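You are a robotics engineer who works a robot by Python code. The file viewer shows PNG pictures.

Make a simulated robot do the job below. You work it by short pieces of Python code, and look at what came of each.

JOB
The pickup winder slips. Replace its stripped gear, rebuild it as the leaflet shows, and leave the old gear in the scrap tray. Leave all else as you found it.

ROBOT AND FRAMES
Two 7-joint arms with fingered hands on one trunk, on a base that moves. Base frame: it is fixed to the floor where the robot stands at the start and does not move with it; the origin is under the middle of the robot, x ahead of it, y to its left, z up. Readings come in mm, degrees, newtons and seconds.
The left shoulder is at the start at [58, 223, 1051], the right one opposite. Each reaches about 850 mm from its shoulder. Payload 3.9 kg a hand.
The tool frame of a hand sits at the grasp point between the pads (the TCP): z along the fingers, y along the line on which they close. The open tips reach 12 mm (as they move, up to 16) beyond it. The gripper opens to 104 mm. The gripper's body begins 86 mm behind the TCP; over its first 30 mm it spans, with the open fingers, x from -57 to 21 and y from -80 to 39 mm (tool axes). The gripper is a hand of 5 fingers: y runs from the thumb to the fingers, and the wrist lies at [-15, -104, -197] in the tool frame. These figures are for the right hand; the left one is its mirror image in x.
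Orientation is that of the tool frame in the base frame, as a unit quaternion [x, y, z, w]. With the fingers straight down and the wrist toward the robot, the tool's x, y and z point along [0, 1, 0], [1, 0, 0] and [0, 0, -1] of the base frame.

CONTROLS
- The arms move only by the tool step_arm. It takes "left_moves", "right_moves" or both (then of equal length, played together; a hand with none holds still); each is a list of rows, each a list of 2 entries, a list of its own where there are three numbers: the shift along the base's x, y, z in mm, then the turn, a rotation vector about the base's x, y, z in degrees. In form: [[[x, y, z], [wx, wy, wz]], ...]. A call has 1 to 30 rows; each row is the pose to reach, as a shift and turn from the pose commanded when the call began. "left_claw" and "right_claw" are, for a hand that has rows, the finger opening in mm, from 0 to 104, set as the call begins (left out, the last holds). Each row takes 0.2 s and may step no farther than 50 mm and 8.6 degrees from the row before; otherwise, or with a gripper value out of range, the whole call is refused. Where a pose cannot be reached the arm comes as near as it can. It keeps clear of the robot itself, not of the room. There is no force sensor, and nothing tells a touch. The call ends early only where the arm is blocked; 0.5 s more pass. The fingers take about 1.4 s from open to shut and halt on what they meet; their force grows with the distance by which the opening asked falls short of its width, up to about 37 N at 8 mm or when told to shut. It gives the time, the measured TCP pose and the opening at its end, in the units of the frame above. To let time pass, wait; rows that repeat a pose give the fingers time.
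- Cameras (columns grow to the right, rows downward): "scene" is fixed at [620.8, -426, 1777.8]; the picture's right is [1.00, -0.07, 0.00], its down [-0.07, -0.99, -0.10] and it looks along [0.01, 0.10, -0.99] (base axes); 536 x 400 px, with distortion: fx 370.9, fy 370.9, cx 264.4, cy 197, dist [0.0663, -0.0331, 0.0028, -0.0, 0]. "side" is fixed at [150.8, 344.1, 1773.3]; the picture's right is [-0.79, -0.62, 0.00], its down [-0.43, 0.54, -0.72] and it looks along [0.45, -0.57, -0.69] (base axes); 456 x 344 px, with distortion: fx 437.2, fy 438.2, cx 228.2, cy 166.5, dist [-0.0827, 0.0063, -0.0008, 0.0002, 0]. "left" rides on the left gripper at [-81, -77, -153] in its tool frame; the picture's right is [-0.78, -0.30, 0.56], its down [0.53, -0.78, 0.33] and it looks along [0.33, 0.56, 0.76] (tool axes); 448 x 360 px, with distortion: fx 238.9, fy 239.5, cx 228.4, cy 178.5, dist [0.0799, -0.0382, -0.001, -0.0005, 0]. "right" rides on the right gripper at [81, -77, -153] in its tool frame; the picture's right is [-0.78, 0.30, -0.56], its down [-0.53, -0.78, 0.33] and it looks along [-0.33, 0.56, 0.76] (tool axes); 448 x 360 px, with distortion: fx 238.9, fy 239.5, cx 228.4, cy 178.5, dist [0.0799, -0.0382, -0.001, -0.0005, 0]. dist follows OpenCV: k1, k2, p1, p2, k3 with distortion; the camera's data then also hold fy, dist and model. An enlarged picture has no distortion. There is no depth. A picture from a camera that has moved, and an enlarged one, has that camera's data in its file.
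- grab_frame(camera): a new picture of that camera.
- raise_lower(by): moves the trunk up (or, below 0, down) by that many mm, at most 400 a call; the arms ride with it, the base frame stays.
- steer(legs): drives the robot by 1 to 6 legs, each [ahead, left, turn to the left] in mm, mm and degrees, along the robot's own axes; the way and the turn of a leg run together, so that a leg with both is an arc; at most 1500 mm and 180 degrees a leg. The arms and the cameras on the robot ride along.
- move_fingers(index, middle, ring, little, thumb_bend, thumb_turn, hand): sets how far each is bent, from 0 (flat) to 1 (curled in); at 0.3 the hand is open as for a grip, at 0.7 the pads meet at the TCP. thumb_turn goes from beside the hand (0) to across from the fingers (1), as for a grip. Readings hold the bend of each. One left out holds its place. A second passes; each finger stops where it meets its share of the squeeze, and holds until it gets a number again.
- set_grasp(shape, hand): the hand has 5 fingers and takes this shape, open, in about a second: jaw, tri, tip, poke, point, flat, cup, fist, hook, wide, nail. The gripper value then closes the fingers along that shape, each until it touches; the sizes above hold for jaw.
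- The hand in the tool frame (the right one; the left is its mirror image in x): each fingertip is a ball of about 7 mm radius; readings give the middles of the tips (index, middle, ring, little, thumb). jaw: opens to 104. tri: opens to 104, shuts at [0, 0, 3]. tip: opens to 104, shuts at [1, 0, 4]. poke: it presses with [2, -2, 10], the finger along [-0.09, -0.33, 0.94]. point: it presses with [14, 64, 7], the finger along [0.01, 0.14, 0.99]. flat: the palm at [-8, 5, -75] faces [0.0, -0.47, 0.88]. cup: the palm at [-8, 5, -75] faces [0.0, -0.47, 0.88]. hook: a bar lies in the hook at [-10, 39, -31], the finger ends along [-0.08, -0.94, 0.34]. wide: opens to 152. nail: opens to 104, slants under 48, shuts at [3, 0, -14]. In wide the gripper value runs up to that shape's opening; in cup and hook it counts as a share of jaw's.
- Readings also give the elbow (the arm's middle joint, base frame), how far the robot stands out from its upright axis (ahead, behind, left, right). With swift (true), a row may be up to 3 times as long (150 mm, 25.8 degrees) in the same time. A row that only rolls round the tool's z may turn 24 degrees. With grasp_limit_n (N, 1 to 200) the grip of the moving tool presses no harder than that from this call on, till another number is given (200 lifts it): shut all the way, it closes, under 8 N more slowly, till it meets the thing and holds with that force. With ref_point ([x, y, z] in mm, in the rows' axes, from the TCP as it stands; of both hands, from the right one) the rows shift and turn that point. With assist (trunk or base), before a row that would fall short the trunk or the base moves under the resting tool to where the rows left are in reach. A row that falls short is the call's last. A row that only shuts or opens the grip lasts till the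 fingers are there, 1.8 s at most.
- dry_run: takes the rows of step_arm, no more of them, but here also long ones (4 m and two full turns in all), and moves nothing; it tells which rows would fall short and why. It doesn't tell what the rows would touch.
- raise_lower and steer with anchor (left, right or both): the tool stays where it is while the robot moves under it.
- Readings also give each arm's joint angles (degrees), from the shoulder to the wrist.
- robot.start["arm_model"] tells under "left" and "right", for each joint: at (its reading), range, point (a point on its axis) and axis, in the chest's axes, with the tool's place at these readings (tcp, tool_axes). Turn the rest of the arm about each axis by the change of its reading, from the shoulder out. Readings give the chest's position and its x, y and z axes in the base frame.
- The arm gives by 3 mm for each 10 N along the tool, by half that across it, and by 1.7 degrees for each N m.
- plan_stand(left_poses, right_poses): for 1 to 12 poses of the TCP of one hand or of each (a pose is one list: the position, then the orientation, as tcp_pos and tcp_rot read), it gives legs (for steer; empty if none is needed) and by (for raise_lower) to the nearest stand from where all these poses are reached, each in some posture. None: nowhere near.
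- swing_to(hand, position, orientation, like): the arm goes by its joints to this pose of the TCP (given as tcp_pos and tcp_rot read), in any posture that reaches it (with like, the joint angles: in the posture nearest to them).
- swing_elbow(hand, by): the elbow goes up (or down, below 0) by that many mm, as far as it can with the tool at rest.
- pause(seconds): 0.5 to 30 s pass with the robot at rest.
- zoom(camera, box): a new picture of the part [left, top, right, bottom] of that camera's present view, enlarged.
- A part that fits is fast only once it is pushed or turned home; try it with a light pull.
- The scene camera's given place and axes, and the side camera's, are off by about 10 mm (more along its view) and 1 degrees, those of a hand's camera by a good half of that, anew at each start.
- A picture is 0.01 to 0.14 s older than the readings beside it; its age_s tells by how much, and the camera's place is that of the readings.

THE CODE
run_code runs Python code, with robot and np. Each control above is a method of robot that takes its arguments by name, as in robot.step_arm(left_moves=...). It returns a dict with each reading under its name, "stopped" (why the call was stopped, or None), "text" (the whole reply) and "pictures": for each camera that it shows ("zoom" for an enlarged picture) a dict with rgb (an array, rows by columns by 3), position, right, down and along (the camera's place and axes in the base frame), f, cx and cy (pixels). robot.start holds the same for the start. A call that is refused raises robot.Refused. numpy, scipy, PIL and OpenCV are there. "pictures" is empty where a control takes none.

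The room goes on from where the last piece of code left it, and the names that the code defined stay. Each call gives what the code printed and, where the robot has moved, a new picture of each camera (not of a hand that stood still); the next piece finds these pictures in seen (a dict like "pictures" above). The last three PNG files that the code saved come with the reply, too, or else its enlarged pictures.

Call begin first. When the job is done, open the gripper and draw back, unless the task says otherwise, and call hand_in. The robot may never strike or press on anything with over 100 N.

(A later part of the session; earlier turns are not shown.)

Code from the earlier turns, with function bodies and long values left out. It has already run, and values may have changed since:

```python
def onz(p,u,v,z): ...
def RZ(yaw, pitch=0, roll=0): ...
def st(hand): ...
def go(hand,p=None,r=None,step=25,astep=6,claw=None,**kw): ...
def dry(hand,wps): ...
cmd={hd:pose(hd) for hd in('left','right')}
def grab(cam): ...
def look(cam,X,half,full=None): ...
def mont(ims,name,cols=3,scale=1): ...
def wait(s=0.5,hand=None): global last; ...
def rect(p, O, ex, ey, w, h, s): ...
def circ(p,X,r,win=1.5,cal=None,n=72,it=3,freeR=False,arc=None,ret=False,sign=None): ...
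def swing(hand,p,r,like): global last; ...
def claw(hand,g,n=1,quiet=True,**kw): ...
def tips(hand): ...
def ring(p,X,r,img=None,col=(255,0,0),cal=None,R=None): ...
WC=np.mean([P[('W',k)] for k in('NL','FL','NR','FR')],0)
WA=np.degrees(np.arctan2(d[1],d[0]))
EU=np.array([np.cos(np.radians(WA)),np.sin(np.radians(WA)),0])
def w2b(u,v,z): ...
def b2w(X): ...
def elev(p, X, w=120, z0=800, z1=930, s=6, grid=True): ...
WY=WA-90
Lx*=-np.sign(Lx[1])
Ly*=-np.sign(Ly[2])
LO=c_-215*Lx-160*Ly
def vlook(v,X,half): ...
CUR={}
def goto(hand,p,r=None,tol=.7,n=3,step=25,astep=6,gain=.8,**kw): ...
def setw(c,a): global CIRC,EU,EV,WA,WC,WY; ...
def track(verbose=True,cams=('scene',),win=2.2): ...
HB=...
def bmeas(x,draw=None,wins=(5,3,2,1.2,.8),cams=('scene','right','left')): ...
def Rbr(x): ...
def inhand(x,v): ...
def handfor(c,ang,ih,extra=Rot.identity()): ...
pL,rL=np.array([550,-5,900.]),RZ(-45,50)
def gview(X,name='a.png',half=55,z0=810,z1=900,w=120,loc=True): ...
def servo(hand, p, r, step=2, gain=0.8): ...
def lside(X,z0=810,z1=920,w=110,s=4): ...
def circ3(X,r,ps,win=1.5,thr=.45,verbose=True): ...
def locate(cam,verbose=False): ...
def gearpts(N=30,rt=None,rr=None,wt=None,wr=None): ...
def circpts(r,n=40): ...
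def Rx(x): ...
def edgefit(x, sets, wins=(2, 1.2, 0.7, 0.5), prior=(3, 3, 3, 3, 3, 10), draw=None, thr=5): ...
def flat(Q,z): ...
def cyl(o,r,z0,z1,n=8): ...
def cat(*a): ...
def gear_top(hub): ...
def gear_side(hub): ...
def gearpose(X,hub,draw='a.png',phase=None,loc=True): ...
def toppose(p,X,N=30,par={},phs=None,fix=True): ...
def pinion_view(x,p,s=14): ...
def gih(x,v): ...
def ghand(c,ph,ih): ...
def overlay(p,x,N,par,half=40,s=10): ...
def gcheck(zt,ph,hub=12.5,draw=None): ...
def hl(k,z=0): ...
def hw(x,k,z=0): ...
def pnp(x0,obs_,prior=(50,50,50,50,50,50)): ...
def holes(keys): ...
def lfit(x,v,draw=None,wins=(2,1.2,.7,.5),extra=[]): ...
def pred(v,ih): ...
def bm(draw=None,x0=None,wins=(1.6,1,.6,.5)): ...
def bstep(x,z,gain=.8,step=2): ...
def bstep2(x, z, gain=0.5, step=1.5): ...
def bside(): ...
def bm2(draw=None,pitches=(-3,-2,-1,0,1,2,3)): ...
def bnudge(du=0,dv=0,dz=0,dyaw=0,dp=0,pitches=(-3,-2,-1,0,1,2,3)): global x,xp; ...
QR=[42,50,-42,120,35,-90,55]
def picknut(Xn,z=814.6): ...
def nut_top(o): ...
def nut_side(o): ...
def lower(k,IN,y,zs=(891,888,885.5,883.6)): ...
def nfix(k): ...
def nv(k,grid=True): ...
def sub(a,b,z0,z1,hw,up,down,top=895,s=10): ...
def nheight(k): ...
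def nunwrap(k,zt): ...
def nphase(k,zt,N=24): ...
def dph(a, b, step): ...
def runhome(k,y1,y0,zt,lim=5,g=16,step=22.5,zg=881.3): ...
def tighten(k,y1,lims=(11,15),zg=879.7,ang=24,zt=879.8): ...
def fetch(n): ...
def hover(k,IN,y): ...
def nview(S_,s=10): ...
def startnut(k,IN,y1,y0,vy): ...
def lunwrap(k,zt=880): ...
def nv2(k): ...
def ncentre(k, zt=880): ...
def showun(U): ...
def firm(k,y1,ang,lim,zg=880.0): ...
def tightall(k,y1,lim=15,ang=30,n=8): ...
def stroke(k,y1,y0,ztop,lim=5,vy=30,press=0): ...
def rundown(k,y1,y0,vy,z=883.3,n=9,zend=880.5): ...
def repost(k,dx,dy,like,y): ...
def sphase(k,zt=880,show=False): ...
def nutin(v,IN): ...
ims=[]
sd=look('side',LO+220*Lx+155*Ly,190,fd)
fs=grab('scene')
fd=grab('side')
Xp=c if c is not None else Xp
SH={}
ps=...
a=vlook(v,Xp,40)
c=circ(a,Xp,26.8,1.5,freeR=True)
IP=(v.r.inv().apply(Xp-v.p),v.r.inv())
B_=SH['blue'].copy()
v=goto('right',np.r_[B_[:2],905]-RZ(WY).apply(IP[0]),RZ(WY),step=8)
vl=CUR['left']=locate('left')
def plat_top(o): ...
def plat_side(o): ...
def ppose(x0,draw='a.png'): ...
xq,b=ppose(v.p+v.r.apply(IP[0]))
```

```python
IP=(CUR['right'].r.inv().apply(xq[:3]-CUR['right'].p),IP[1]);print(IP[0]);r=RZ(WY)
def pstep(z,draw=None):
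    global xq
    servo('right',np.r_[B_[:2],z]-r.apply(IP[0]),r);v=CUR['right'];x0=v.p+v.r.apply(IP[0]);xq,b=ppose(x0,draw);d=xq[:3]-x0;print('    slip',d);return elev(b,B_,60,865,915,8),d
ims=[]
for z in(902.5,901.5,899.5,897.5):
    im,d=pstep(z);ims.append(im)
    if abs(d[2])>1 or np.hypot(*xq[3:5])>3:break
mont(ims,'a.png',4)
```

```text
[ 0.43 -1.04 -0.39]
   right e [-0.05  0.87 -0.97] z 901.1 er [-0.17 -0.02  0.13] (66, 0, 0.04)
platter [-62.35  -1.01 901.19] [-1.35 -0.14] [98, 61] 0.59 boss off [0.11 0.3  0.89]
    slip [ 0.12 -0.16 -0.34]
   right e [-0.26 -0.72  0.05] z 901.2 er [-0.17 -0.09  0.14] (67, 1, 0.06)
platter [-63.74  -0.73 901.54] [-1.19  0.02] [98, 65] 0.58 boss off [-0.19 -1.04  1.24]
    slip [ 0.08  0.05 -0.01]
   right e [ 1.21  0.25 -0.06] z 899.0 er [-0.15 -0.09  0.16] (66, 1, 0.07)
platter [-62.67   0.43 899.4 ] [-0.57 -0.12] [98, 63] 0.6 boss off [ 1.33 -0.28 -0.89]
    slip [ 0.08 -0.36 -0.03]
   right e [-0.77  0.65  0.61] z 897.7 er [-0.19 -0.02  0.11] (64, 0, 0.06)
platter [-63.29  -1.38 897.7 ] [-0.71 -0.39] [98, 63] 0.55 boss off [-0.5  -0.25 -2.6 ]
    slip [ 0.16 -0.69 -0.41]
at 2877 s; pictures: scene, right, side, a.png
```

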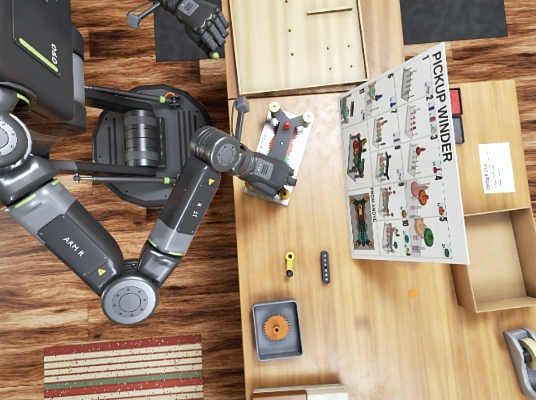

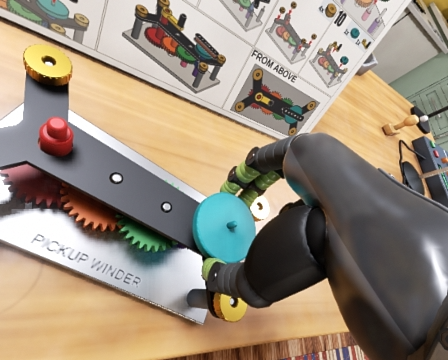

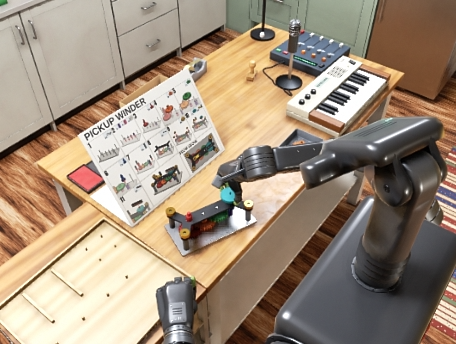

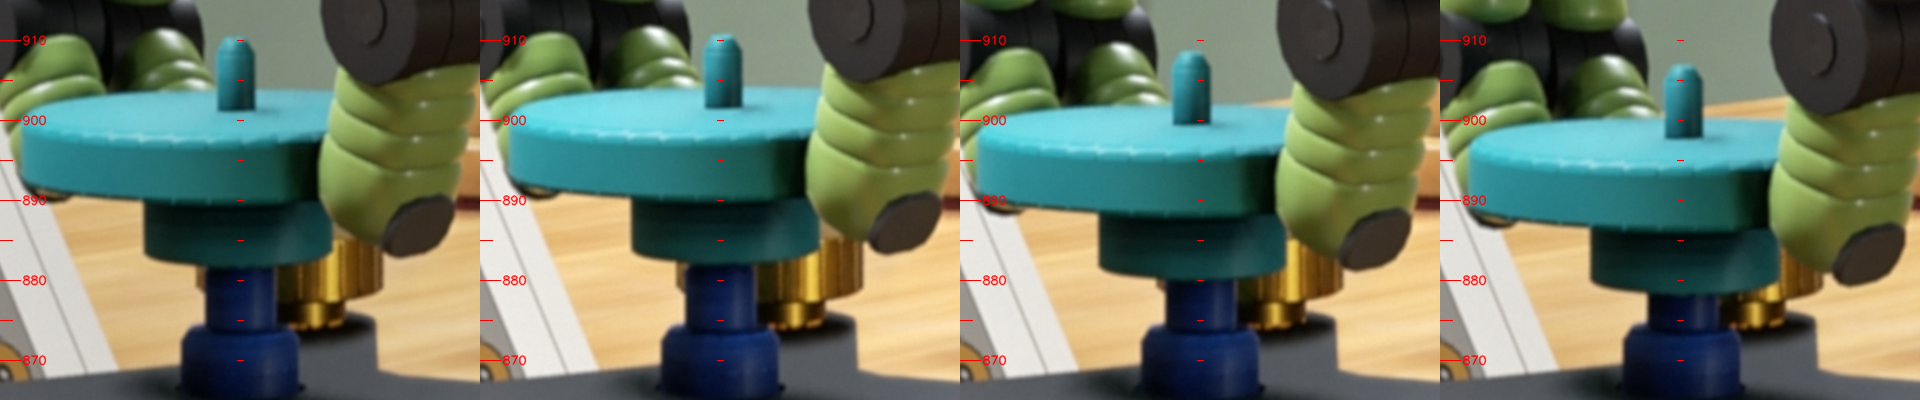

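```python
ims=[]
for z in(895.5,893.5,892,890.8):
    im,d=pstep(z);ims.append(im)
    if abs(d[2])>1.5 or np.hypot(*xq[3:5])>3:break
mont(ims,'a.png',4);st('right')
```

```text
right e [-0.9  -0.32 -0.95] z 894.2 er [-0.2  -0.04  0.11] (60, 0, 0.05)
platter [-63.8   -1.26 894.35] [-0.77  0.09] [98, 62] 0.66 boss off [-0.72 -0.78 -5.95]
    slip [ 0.21 -0.22 -0.19]
   right e [ 0.11 -0.56  0.21] z 893.3 er [-0.21 -0.04  0.09] (60, 1, 0.05)
platter [-63.73  -0.24 893.43] [-0.77 -0.16] [98, 62] 0.54 boss off [ 0.33 -1.09 -6.87]
    slip [ 0.18 -0.29 -0.28]
   right e [0.97 0.89 0.25] z 891.9 er [-0.2  -0.03  0.12] (61, 0, 0.05)
platter [-62.04   0.07 892.03] [-1.44  0.28] [98, 64] 0.58 boss off [ 1.1   0.17 -8.26]
    slip [ 0.22 -0.28 -0.22]
   right e [ 0.   -0.31  0.95] z 891.4 er [-0.19 -0.15  0.11] (60, 0, 0.05)
platter [-63.43  -0.34 891.85] [-0.4  -0.33] [98, 60] 0.6 boss off [ 0.4  -0.67 -8.45]
    slip [ 0.3  -0.23  0.1 ]
right t 2881.3 pos [ 643.  -296.9  889.2] err [-0.47  1.46 -2.24] rerr [-0.22 -0.29  0.05] gap 45.6 J [ 49  54 -57 120  31 -90  76]
at 2881 s; pictures: scene, right, side, a.png
```

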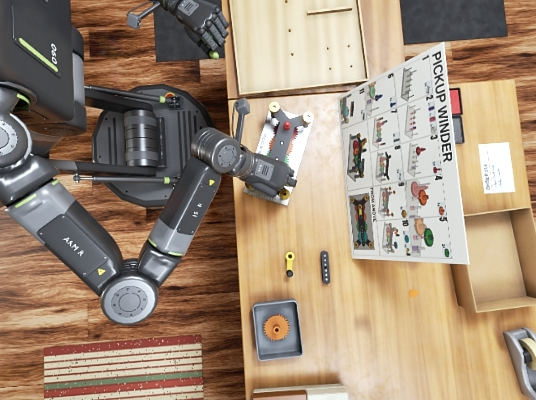

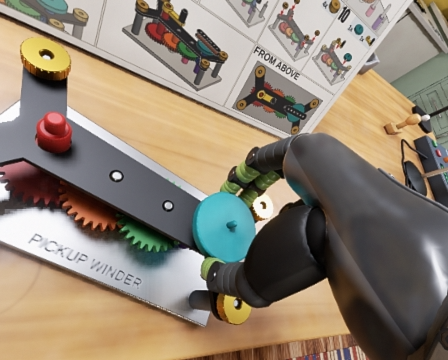

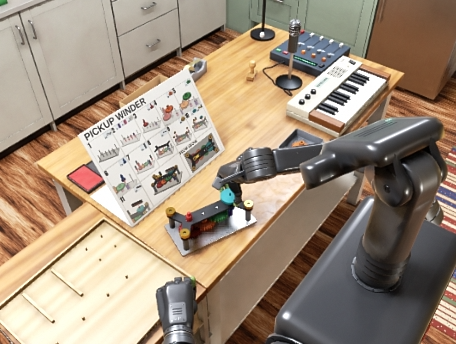

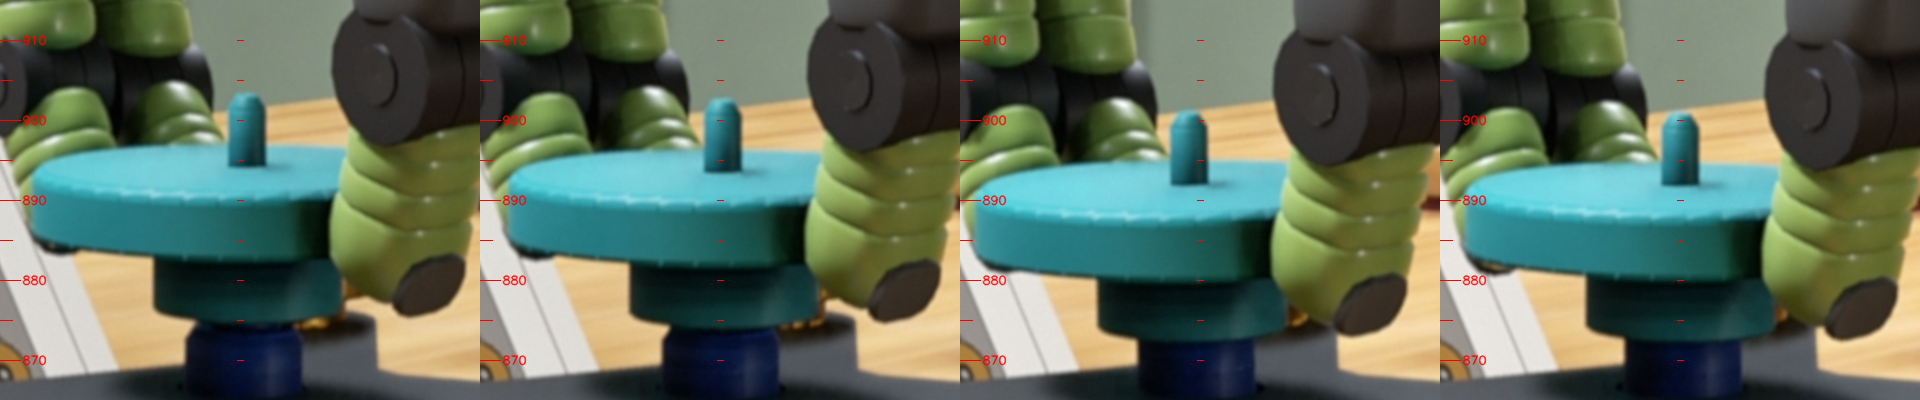

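```python
claw('right',58,3);claw('right',68,2);go('right',cmd['right'][0]+[0,0,30],step=6,quiet=True)
claw('right',16,5,grasp_limit_n=200)
wait(.5);v=CUR['right']=locate('right');xq,b=ppose(np.r_[B_[:2],891.5],None);ims=[elev(b,B_,70,865,925,7)]
v=goto('right',[xq[0],xq[1],909],RZ(WY),step=5,n=2);base=v.p[2]-cmd['right'][0][2]
for dz in(-4,-3,-2.5,-2):
    go('right',cmd['right'][0]+[0,0,dz],step=1.5,quiet=True);wait(.5);v=CUR['right']=locate('right')
    print('cmd',round(cmd['right'][0][2]+base,1),'at',v.p,tips('right')[[0,1,4]].tolist());ims.append(elev(vlook(CUR['left'],B_+[0,0,10],40),B_,70,865,925,7))
go('right',cmd['right'][0]+[0,0,30],step=4,quiet=True);wait(.5);v=CUR['right']=locate('right');xq,b=ppose(np.r_[B_[:2],891.5],None);ims.append(elev(b,B_,70,865,925,7))
mont(ims,'a.png',3);track()
```

```text
platter [-63.4   -0.57 891.49] [-0.45 -0.34] [95, 69] 0.61 boss off [ 0.2  -0.56 -8.81]
right at [ 642.54 -297.84  908.55] e [-0.43 -0.45 -0.45] er [-0.2  -0.03  0.11] it 2 (73, 0, 0.04) J [ 50  54 -56 122  33 -93  75]
cmd 904.6 at [ 641.54 -297.72  905.86] [[9.3, 15.0, 3.7], [-9.9, 15.7, 3.4], [0.3, -15.9, 3.3]]
cmd 901.6 at [ 642.5  -297.42  906.13] [[7.9, 14.0, 3.8], [-9.9, 15.7, 3.4], [0.3, -15.9, 3.3]]
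cmd 899.1 at [ 642.53 -297.18  905.91] [[9.1, 13.5, 3.7], [-9.9, 15.7, 3.4], [0.3, -15.9, 3.3]]
cmd 897.1 at [ 642.56 -296.84  905.91] [[8.4, 16.0, 3.3], [-6.9, 14.9, 3.9], [0.3, -15.9, 3.3]]
platter [-63.8    0.   891.38] [-1.28 -0.45] [91, 37] 0.57 boss off [ 0.62 -1.39 -8.91]
winder [ 0.38 -0.24] -0.75 ['FL', 'NL', 'FR'] res 0.1
at 2900 s; pictures: scene, right, side, a.png
```

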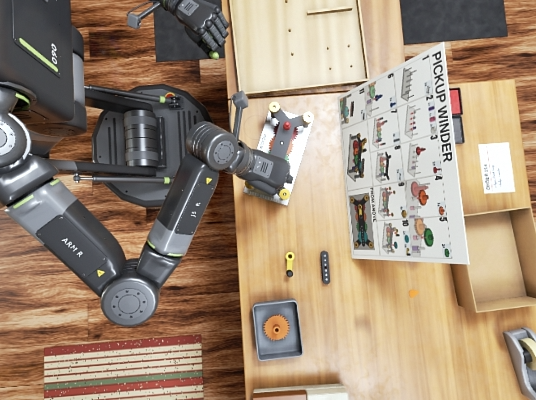

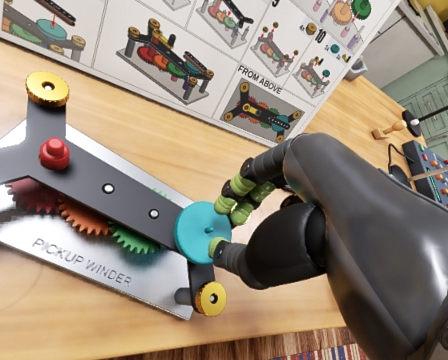

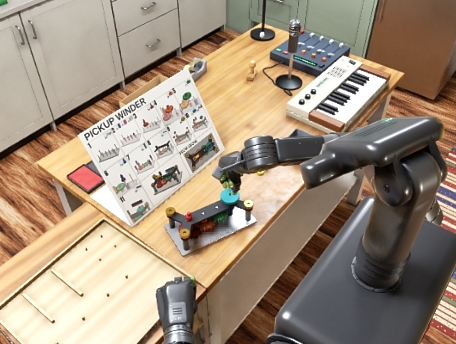

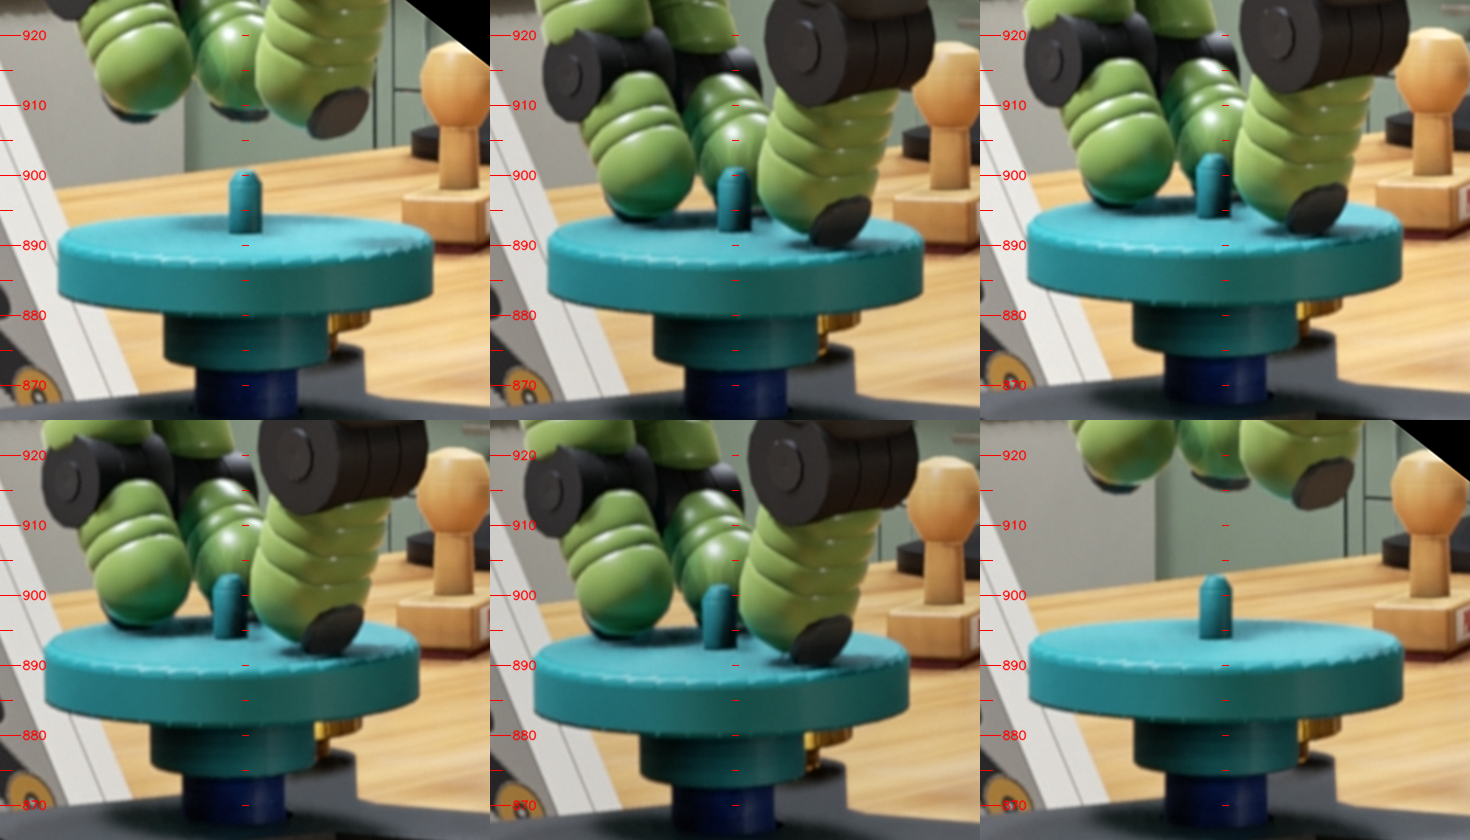

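```python
claw('right',68,5,grasp_limit_n=7)
v=goto('right',[B_[0],B_[1],892.3],RZ(WY),step=6,n=2)
claw('right',58,2,grasp_limit_n=6);claw('right',44,4,grasp_limit_n=6)
def lshot(X,half,w,z0,z1,s):
    vl=CUR['left']=locate('left');return elev(vlook(vl,X,half),X,w,z0,z1,s)
Xb_=np.r_[B_[:2],865];ims=[lshot(Xb_,45,70,825,910,8)]
go('right',cmd['right'][0]+[0,0,4],step=1,quiet=True);wait(.5);ims.append(lshot(Xb_,45,70,825,910,8))
go('right',cmd['right'][0]+[0,0,-4.3],step=1,quiet=True);wait(.5);ims.append(lshot(Xb_,45,70,825,910,8))
mont(ims,'a.png',3)
```

```text
right at [ 642.66 -296.62  891.87] e [-0.22  0.35 -0.43] er [-0.21 -0.06  0.08] it 1 (61, 1, 0.05) J [ 49  54 -57 121  31 -91  76]
at 2911 s; pictures: scene, right, side, a.png
```

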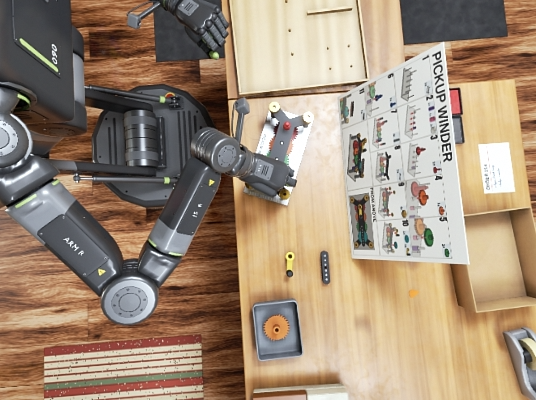

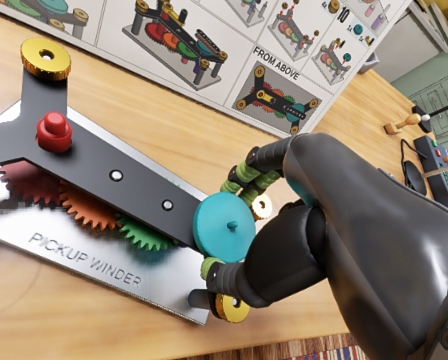

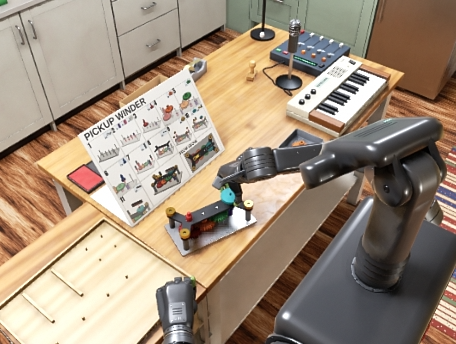

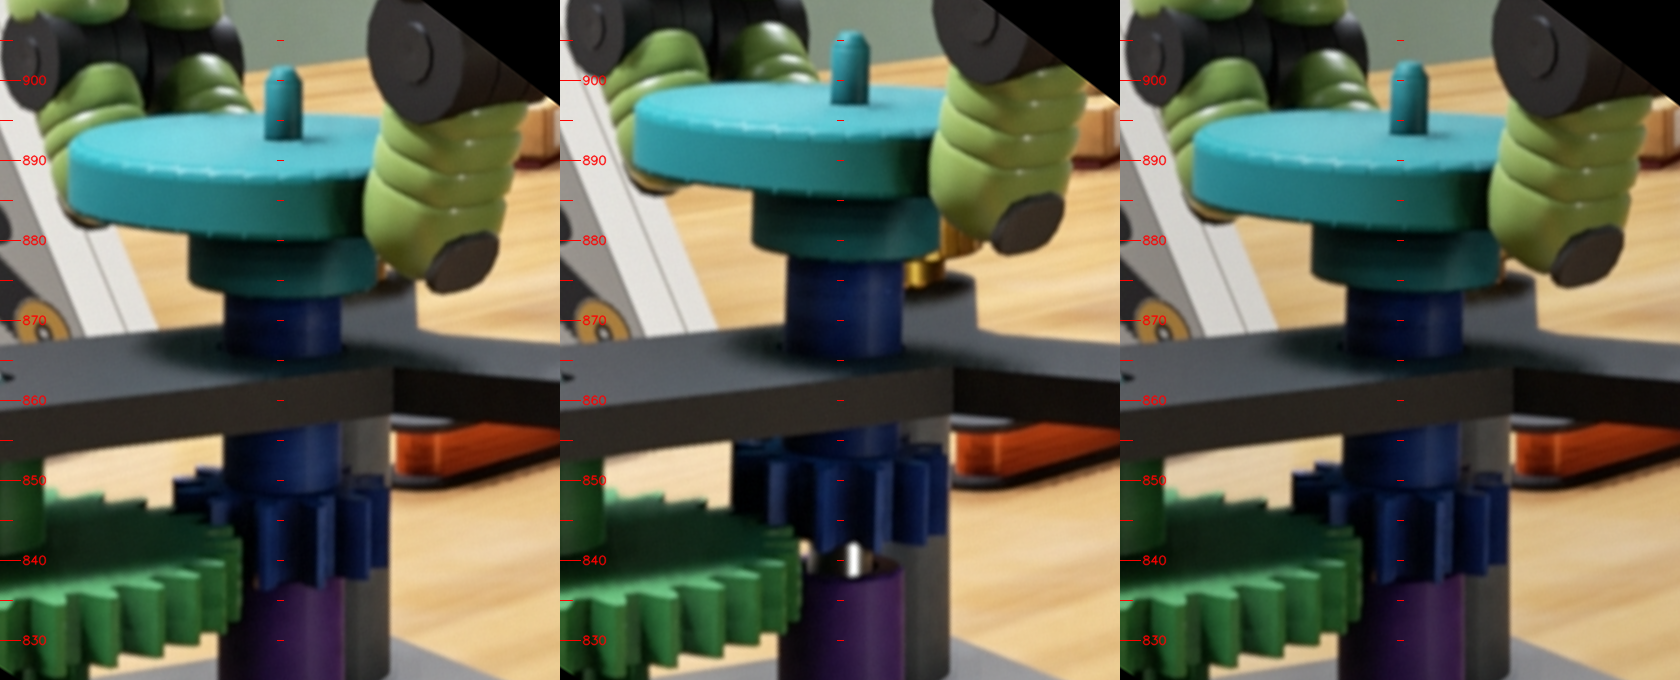

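```python
go('right',cmd['right'][0]+[0,0,-.8],step=1,quiet=True);claw('right',58,3);claw('right',68,2);go('right',cmd['right'][0]+[0,0,40],step=6,quiet=True)
go('right',[650,-400,960],RZ(0),quiet=True);claw('right',34,3)
go('right',[640,-430,975],RZ(0),quiet=True);swing('right',[640,-430,975],RZ(0),[35,60,-30,115,45,-80,45])
Xc=np.array([675,-497,811.8]);fs=grab('scene');fd=grab('side');v=CUR['right']=locate('right')
ps=[look('scene',Xc+[0,-15,0],40,fs),look('side',Xc+[0,-15,0],40,fd),vlook(v,Xc+[0,-15,0],40)]
c=circ3(Xc,10.8,ps,win=2.5,thr=.35);Xc=c if c is not None else Xc
c2=circ3(Xc,5.2,ps,win=1.5,thr=.35)
mont([ring(p,Xc,10.8) for p in ps],'a.png',3)
```

```text
None
right t 2920.8 pos [ 638.7 -431.8  974.2] err [-1.3 -1.8 -0.8] rerr [-0.16 -0.16  0.16] gap 33.7 J [ 28  72 -18 114  61 -72  30]
circ3 [ 675.52 -496.47  811.83] [0.24 0.1  0.34] [(np.float64(10.78), 0.6), (np.float64(10.97), 0.74), (np.float64(10.95), 0.82)]
circ3 [ 675.33 -496.72  811.43] [0.29 0.32 0.08] [(np.float64(5.69), 0.53), (np.float64(5.25), 0.92), (np.float64(5.33), 0.85)]
at 2921 s; pictures: scene, right, side, a.png
```

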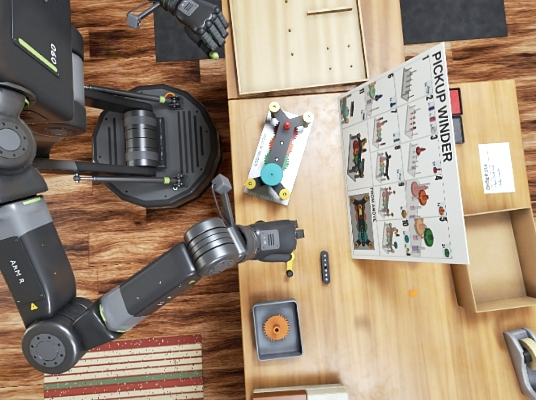

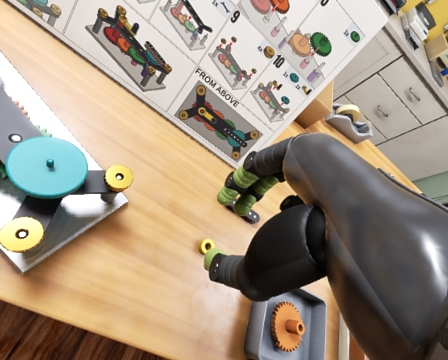

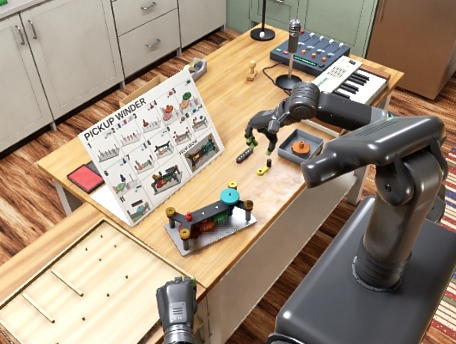

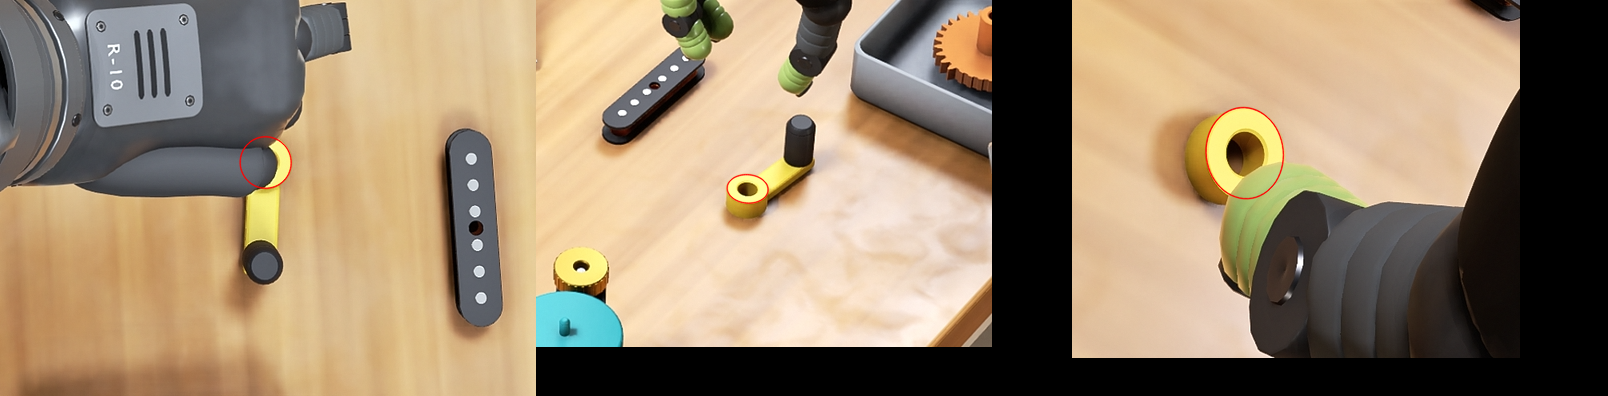

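```python
K_=circ(ps[0],onz(ps[0],264,266,832.4),5.0,1.5,freeR=True);Kp=onz(ps[0],264,266,832.4);ka=np.degrees(np.arctan2(*(Kp-Xc)[[1,0]]));print(Kp,K_,ka,np.linalg.norm((Kp-Xc)[:2]))
yk=ka+90;rk=RZ(yk)
go('right',[Xc[0],Xc[1],900],rk,quiet=True);goto('right',[Xc[0],Xc[1],845],rk,n=1,step=10)
v=goto('right',[Xc[0],Xc[1],818.5],rk,n=1,step=5)
a=vlook(v,Xc,25);c=circ(a,Xc,5.3,1.5,freeR=True);print(c);Xc2=c[0] if c and c[2]>.6 else Xc
servo('right',np.r_[Xc2[:2],816.3],rk);servo('right',np.r_[Xc2[:2],814.7],rk)
claw('right',24,2,grasp_limit_n=5);claw('right',12,4,grasp_limit_n=5);print(tips('right')[[0,1,4]].tolist())
v=locate('right');a=vlook(v,Xc,35);c=circ(a,Xc2,5.3,1.5,freeR=True);print(c,v.p);IC=(v.r.inv().apply((c[0] if c and c[2]>.6 else Xc2)-v.p),None);print(IC[0])
go('right',cmd['right'][0]+[0,0,15],step=4,quiet=True);wait(.5);v=locate('right');Xq=v.p+v.r.apply(IC[0]);b=vlook(v,Xq,35);print(tips('right')[[0,1,4]].tolist())
mont([ring(a,Xc2,5.3),ring(b,Xq,5.3),look('side',Xq,40)],'a.png',3,1.4)
```

```text
[ 670.38 -537.19  832.4 ] (array([ 670.5 , -537.07,  832.4 ]), np.float64(5.507364616716749), 0.9444444444444444) -97.19169412367594 41.04804153609502
right at [ 676.45 -496.5   845.51] e [ 0.93 -0.04  0.51] er [ 0.1   0.07 -0.23] it 1 (10, 0, 0.08) J [ 21  64 -23  94  50 -56  26]
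right at [ 675.92 -496.84  818.71] e [ 0.4  -0.38  0.21] er [ 0.23 -0.05 -0.16] it 1 (5, 0, 0.15) J [ 20  62 -24  92  48 -53  26]
(array([ 675.6 , -496.07,  811.83]), np.float64(5.345937140485219), 0.8888888888888888)
   right e [1.07 0.71 0.09] z 816.4 er [ 0.14  0.02 -0.18] (5, 0, 0.1)
   right e [0.22 0.04 0.14] z 814.8 er [ 0.17  0.09 -0.21] (5, 0, 0.06)
[[9.0, 15.3, 3.7], [-8.1, 15.1, 4.6], [-0.2, -16.3, 3.3]]
(array([ 676.03, -496.21,  811.83]), np.float64(5.341427011259413), 0.875) [ 675.92 -496.11  814.86]
[-0.09  0.12  3.03]
[[9.0, 15.3, 3.7], [-8.1, 15.1, 4.6], [-0.2, -16.3, 3.3]]
at 2936 s; pictures: scene, right, side, a.png
```

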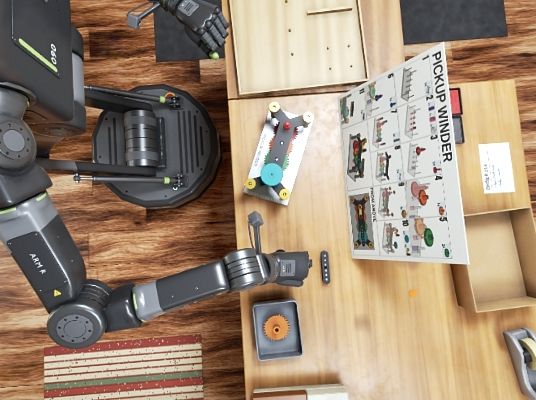

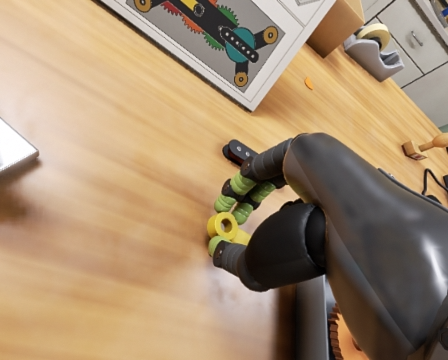

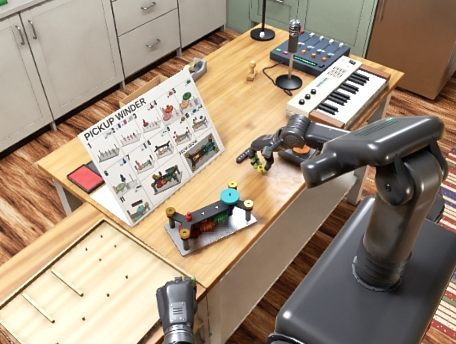

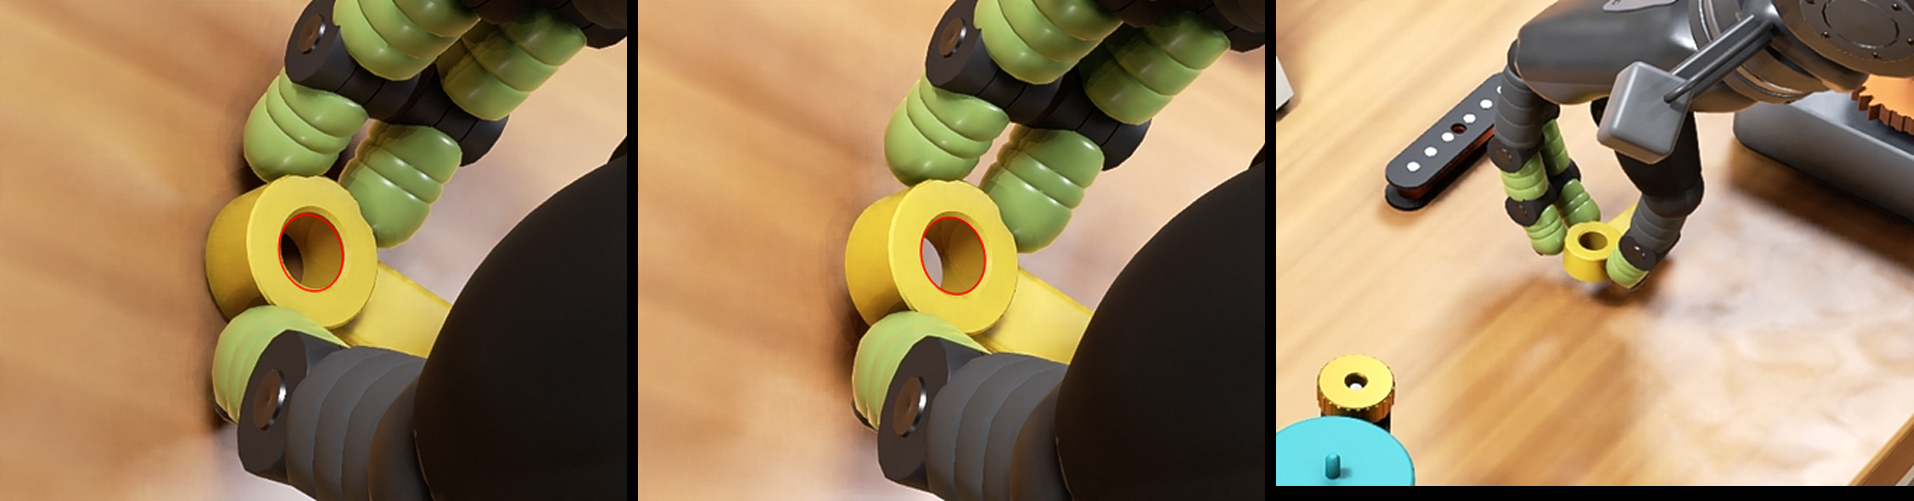

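```python
go('right',[Xc[0],Xc[1],950],step=15,quiet=True);track()
fs=grab('scene');fd=grab('side');X=w2b(*HB['red'],894.3);c=circ3(X,3.4,[look('scene',X,20,fs),look('side',X,20,fd)],win=1.0,thr=.3);R_=(c if c is not None else X).copy();print(b2w(R_));R_[2]=894.5
r=RZ(WY);t=dry('right',[([R_[0],R_[1],950],r),([R_[0],R_[1],895],r)]);print(t.split('\n')[0])
go('right',[R_[0],R_[1],950],r,step=15,astep=3,quiet=True)
v=goto('right',np.r_[R_[:2],910.5]-r.apply(IC[0]),r,step=6)
def hub_top(o):return cat(flat(circpts(10.8,60),0),flat(circpts(5.4,40),0),cyl(o,11,-10,-2,8))
def hub_side(o):
    d=o[:2]/np.linalg.norm(o[:2]);C=circpts(10.8,60);far=(C[:,:2]@d)<-3;near=(C[:,:2]@d)>3
    return cat(cyl(o,11,-10,-2,12),flat(C[far],0),flat(C[near],-12))
def cpos(x0,draw='a.png'):
    CUR['left']=locate('left');a=vlook(CUR['right'],x0[:3],28);b=vlook(CUR['left'],x0[:3]-[0,0,8],35)
    x,n,q=edgefit(np.r_[x0[:3],0,0,0],[(a,hub_top),(b,hub_side)],wins=(1.6,1.1,.7,.5),prior=(3,3,3,5,5,.01),draw=draw);print('hub',b2w(x[:3]),x[3:5],n,q,'bottom off',(x[:3]+Rx(x).apply([0,0,-12])-R_));return x,b
xk,b=cpos(v.p+v.r.apply(IC[0]));mont([elev(vlook(CUR['left'],R_+[0,0,12],45),R_,90,875,945,11)],'b.png')
```

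```text
winder [ 0.35 -0.2 ] -0.77 ['FL', 'NL', 'FR'] res 0.05
circ3 [ 689.65 -179.22  893.78] [0.11 0.11] [(np.float64(3.21), 1.0), (np.float64(3.77), 0.76)]
[ 63.64  -0.22 893.78]
every row is in reach
right at [ 689.75 -179.59  913.99] e [ 0.18 -0.5   0.46] er [-0.09  0.28  0.19] it 3 (114, 1, 0.05) J [  49   25  -49  108   17 -106   67]
hub [ 63.28  -0.23 911.21] [0.11 0.19] [112, 58] 0.57 bottom off [-0.18 -0.31  4.71]
at 2949 s; pictures: scene, right, side, a.png, b.png
```

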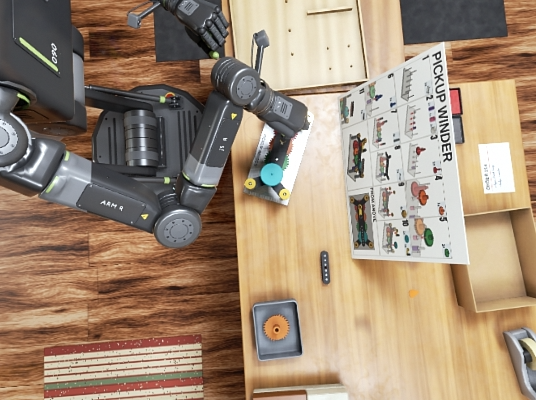

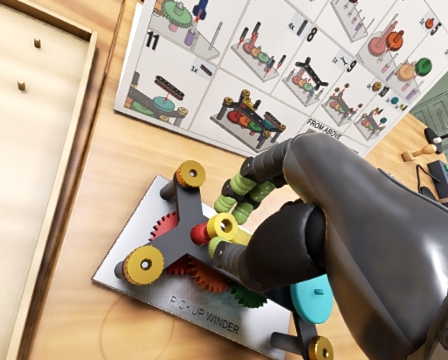

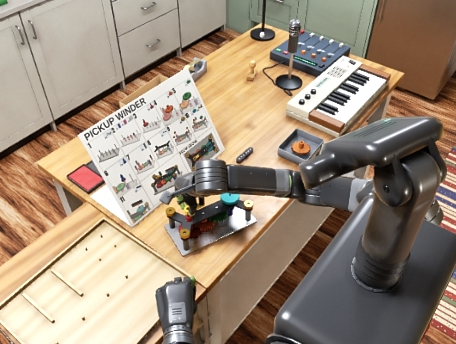

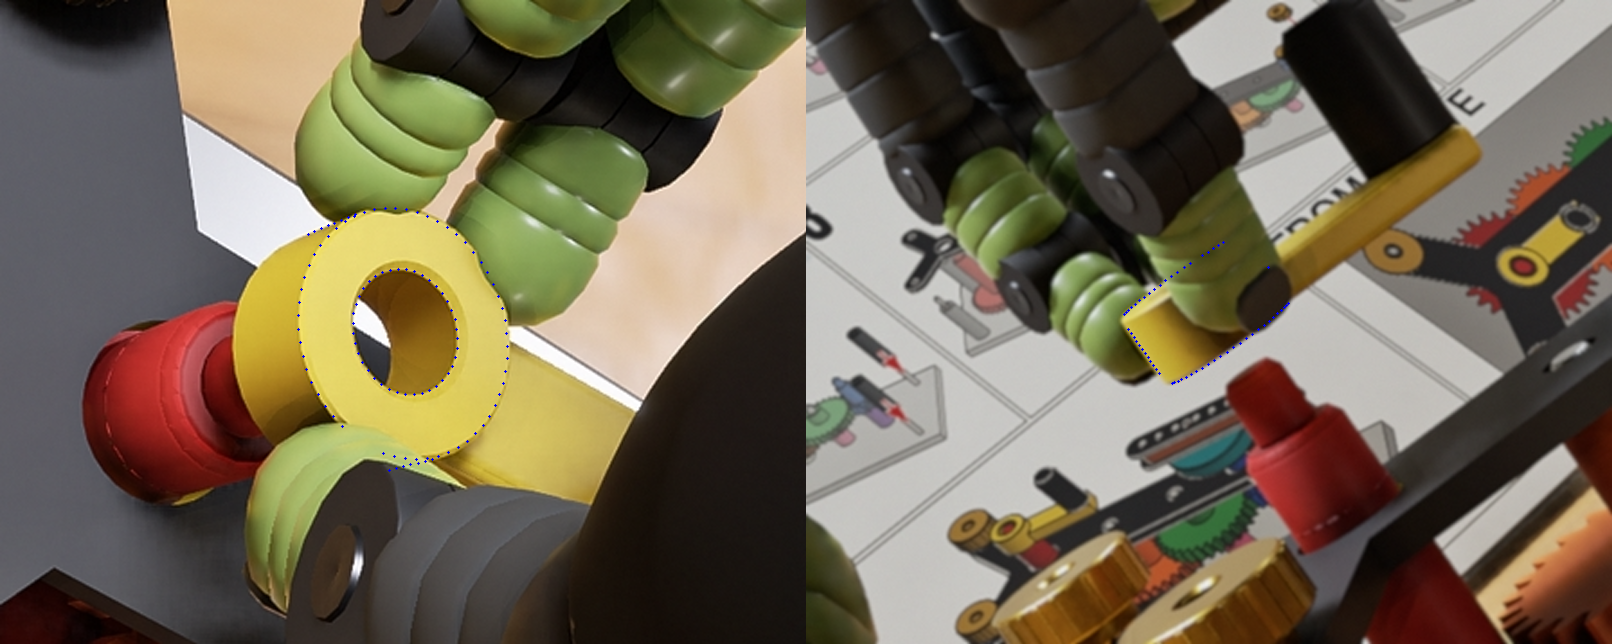

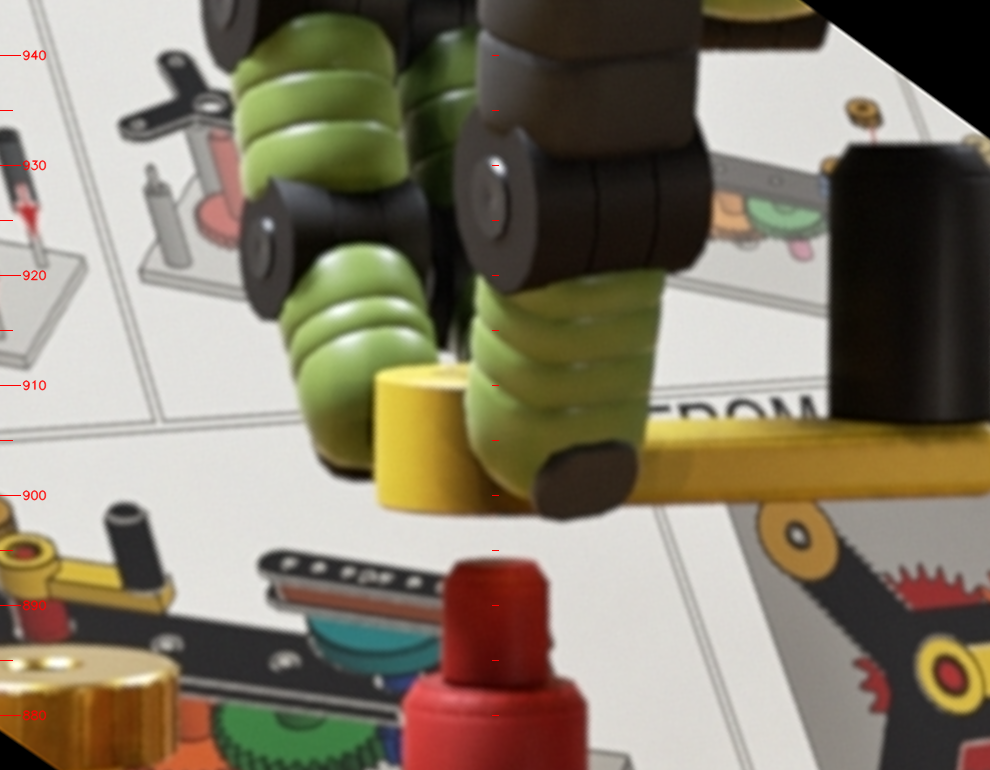

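```python
IC=(CUR['right'].r.inv().apply(xk[:3]-CUR['right'].p),None);ims=[]
for z in(908,905.5,903,900,897.5,895.3):
    servo('right',np.r_[R_[:2],z]-r.apply(IC[0]),r);v=CUR['right'];x0=v.p+v.r.apply(IC[0]);xk,b=cpos(x0,None);d=xk[:3]-x0;print('    slip',d)
    ims.append(elev(vlook(CUR['left'],R_+[0,0,5],45),R_-12*EU,76,872,927,8))
    if abs(d[2])>1.3 or np.hypot(*xk[3:5])>4:break
mont(ims,'a.png',3)
```

```text
right e [ 0.5   0.82 -0.67] z 910.1 er [0.03 0.15 0.21] (117, 1, 0.06)
hub [ 64.85   0.21 907.34] [3.34 0.88] [110, 59] 0.59 bottom off [0.66 1.67 0.86]
    slip [0.36 0.15 0.01]
   right e [-0.34  0.12  0.07] z 908.4 er [0.02 0.16 0.19] (116, 1, 0.06)
hub [ 63.61  -0.55 905.29] [ 3.42 -0.54] [111, 57] 0.59 bottom off [-0.2   0.81 -1.19]
    slip [ 0.03 -0.03 -0.29]
   right e [0.03 0.49 0.7 ] z 906.5 er [0.03 0.15 0.2 ] (117, 1, 0.06)
hub [ 64.08  -0.37 903.45] [ 3.3  -0.14] [112, 58] 0.6 bottom off [ 0.05  1.15 -3.03]
    slip [ 0.01 -0.03 -0.25]
   right e [ 0.49 -0.03  0.23] z 903.0 er [0.02 0.14 0.21] (114, 2, 0.06)
hub [ 63.78   0.25 899.99] [ 3.59 -0.21] [111, 59] 0.59 bottom off [ 0.53  0.71 -6.48]
    slip [ 0.01 -0.01 -0.24]
   right e [-0.84 -0.93 -0.78] z 899.5 er [0.04 0.14 0.21] (109, 2, 0.06)
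hub [ 62.43  -0.75 896.78] [ 0.69 -0.31] [111, 54] 0.54 bottom off [-0.87 -0.79 -9.72]
    slip [-0.08 -0.    0.05]
   right e [-0.37  0.29  0.59] z 898.7 er [0.03 0.16 0.21] (109, 1, 0.06)
hub [ 63.21  -0.35 895.54] [ 3.15 -0.64] [112, 57] 0.5 bottom off [ -0.14   0.3  -10.94]
    slip [ 0.1  -0.65 -0.35]
at 2956 s; pictures: scene, right, side, a.png
```

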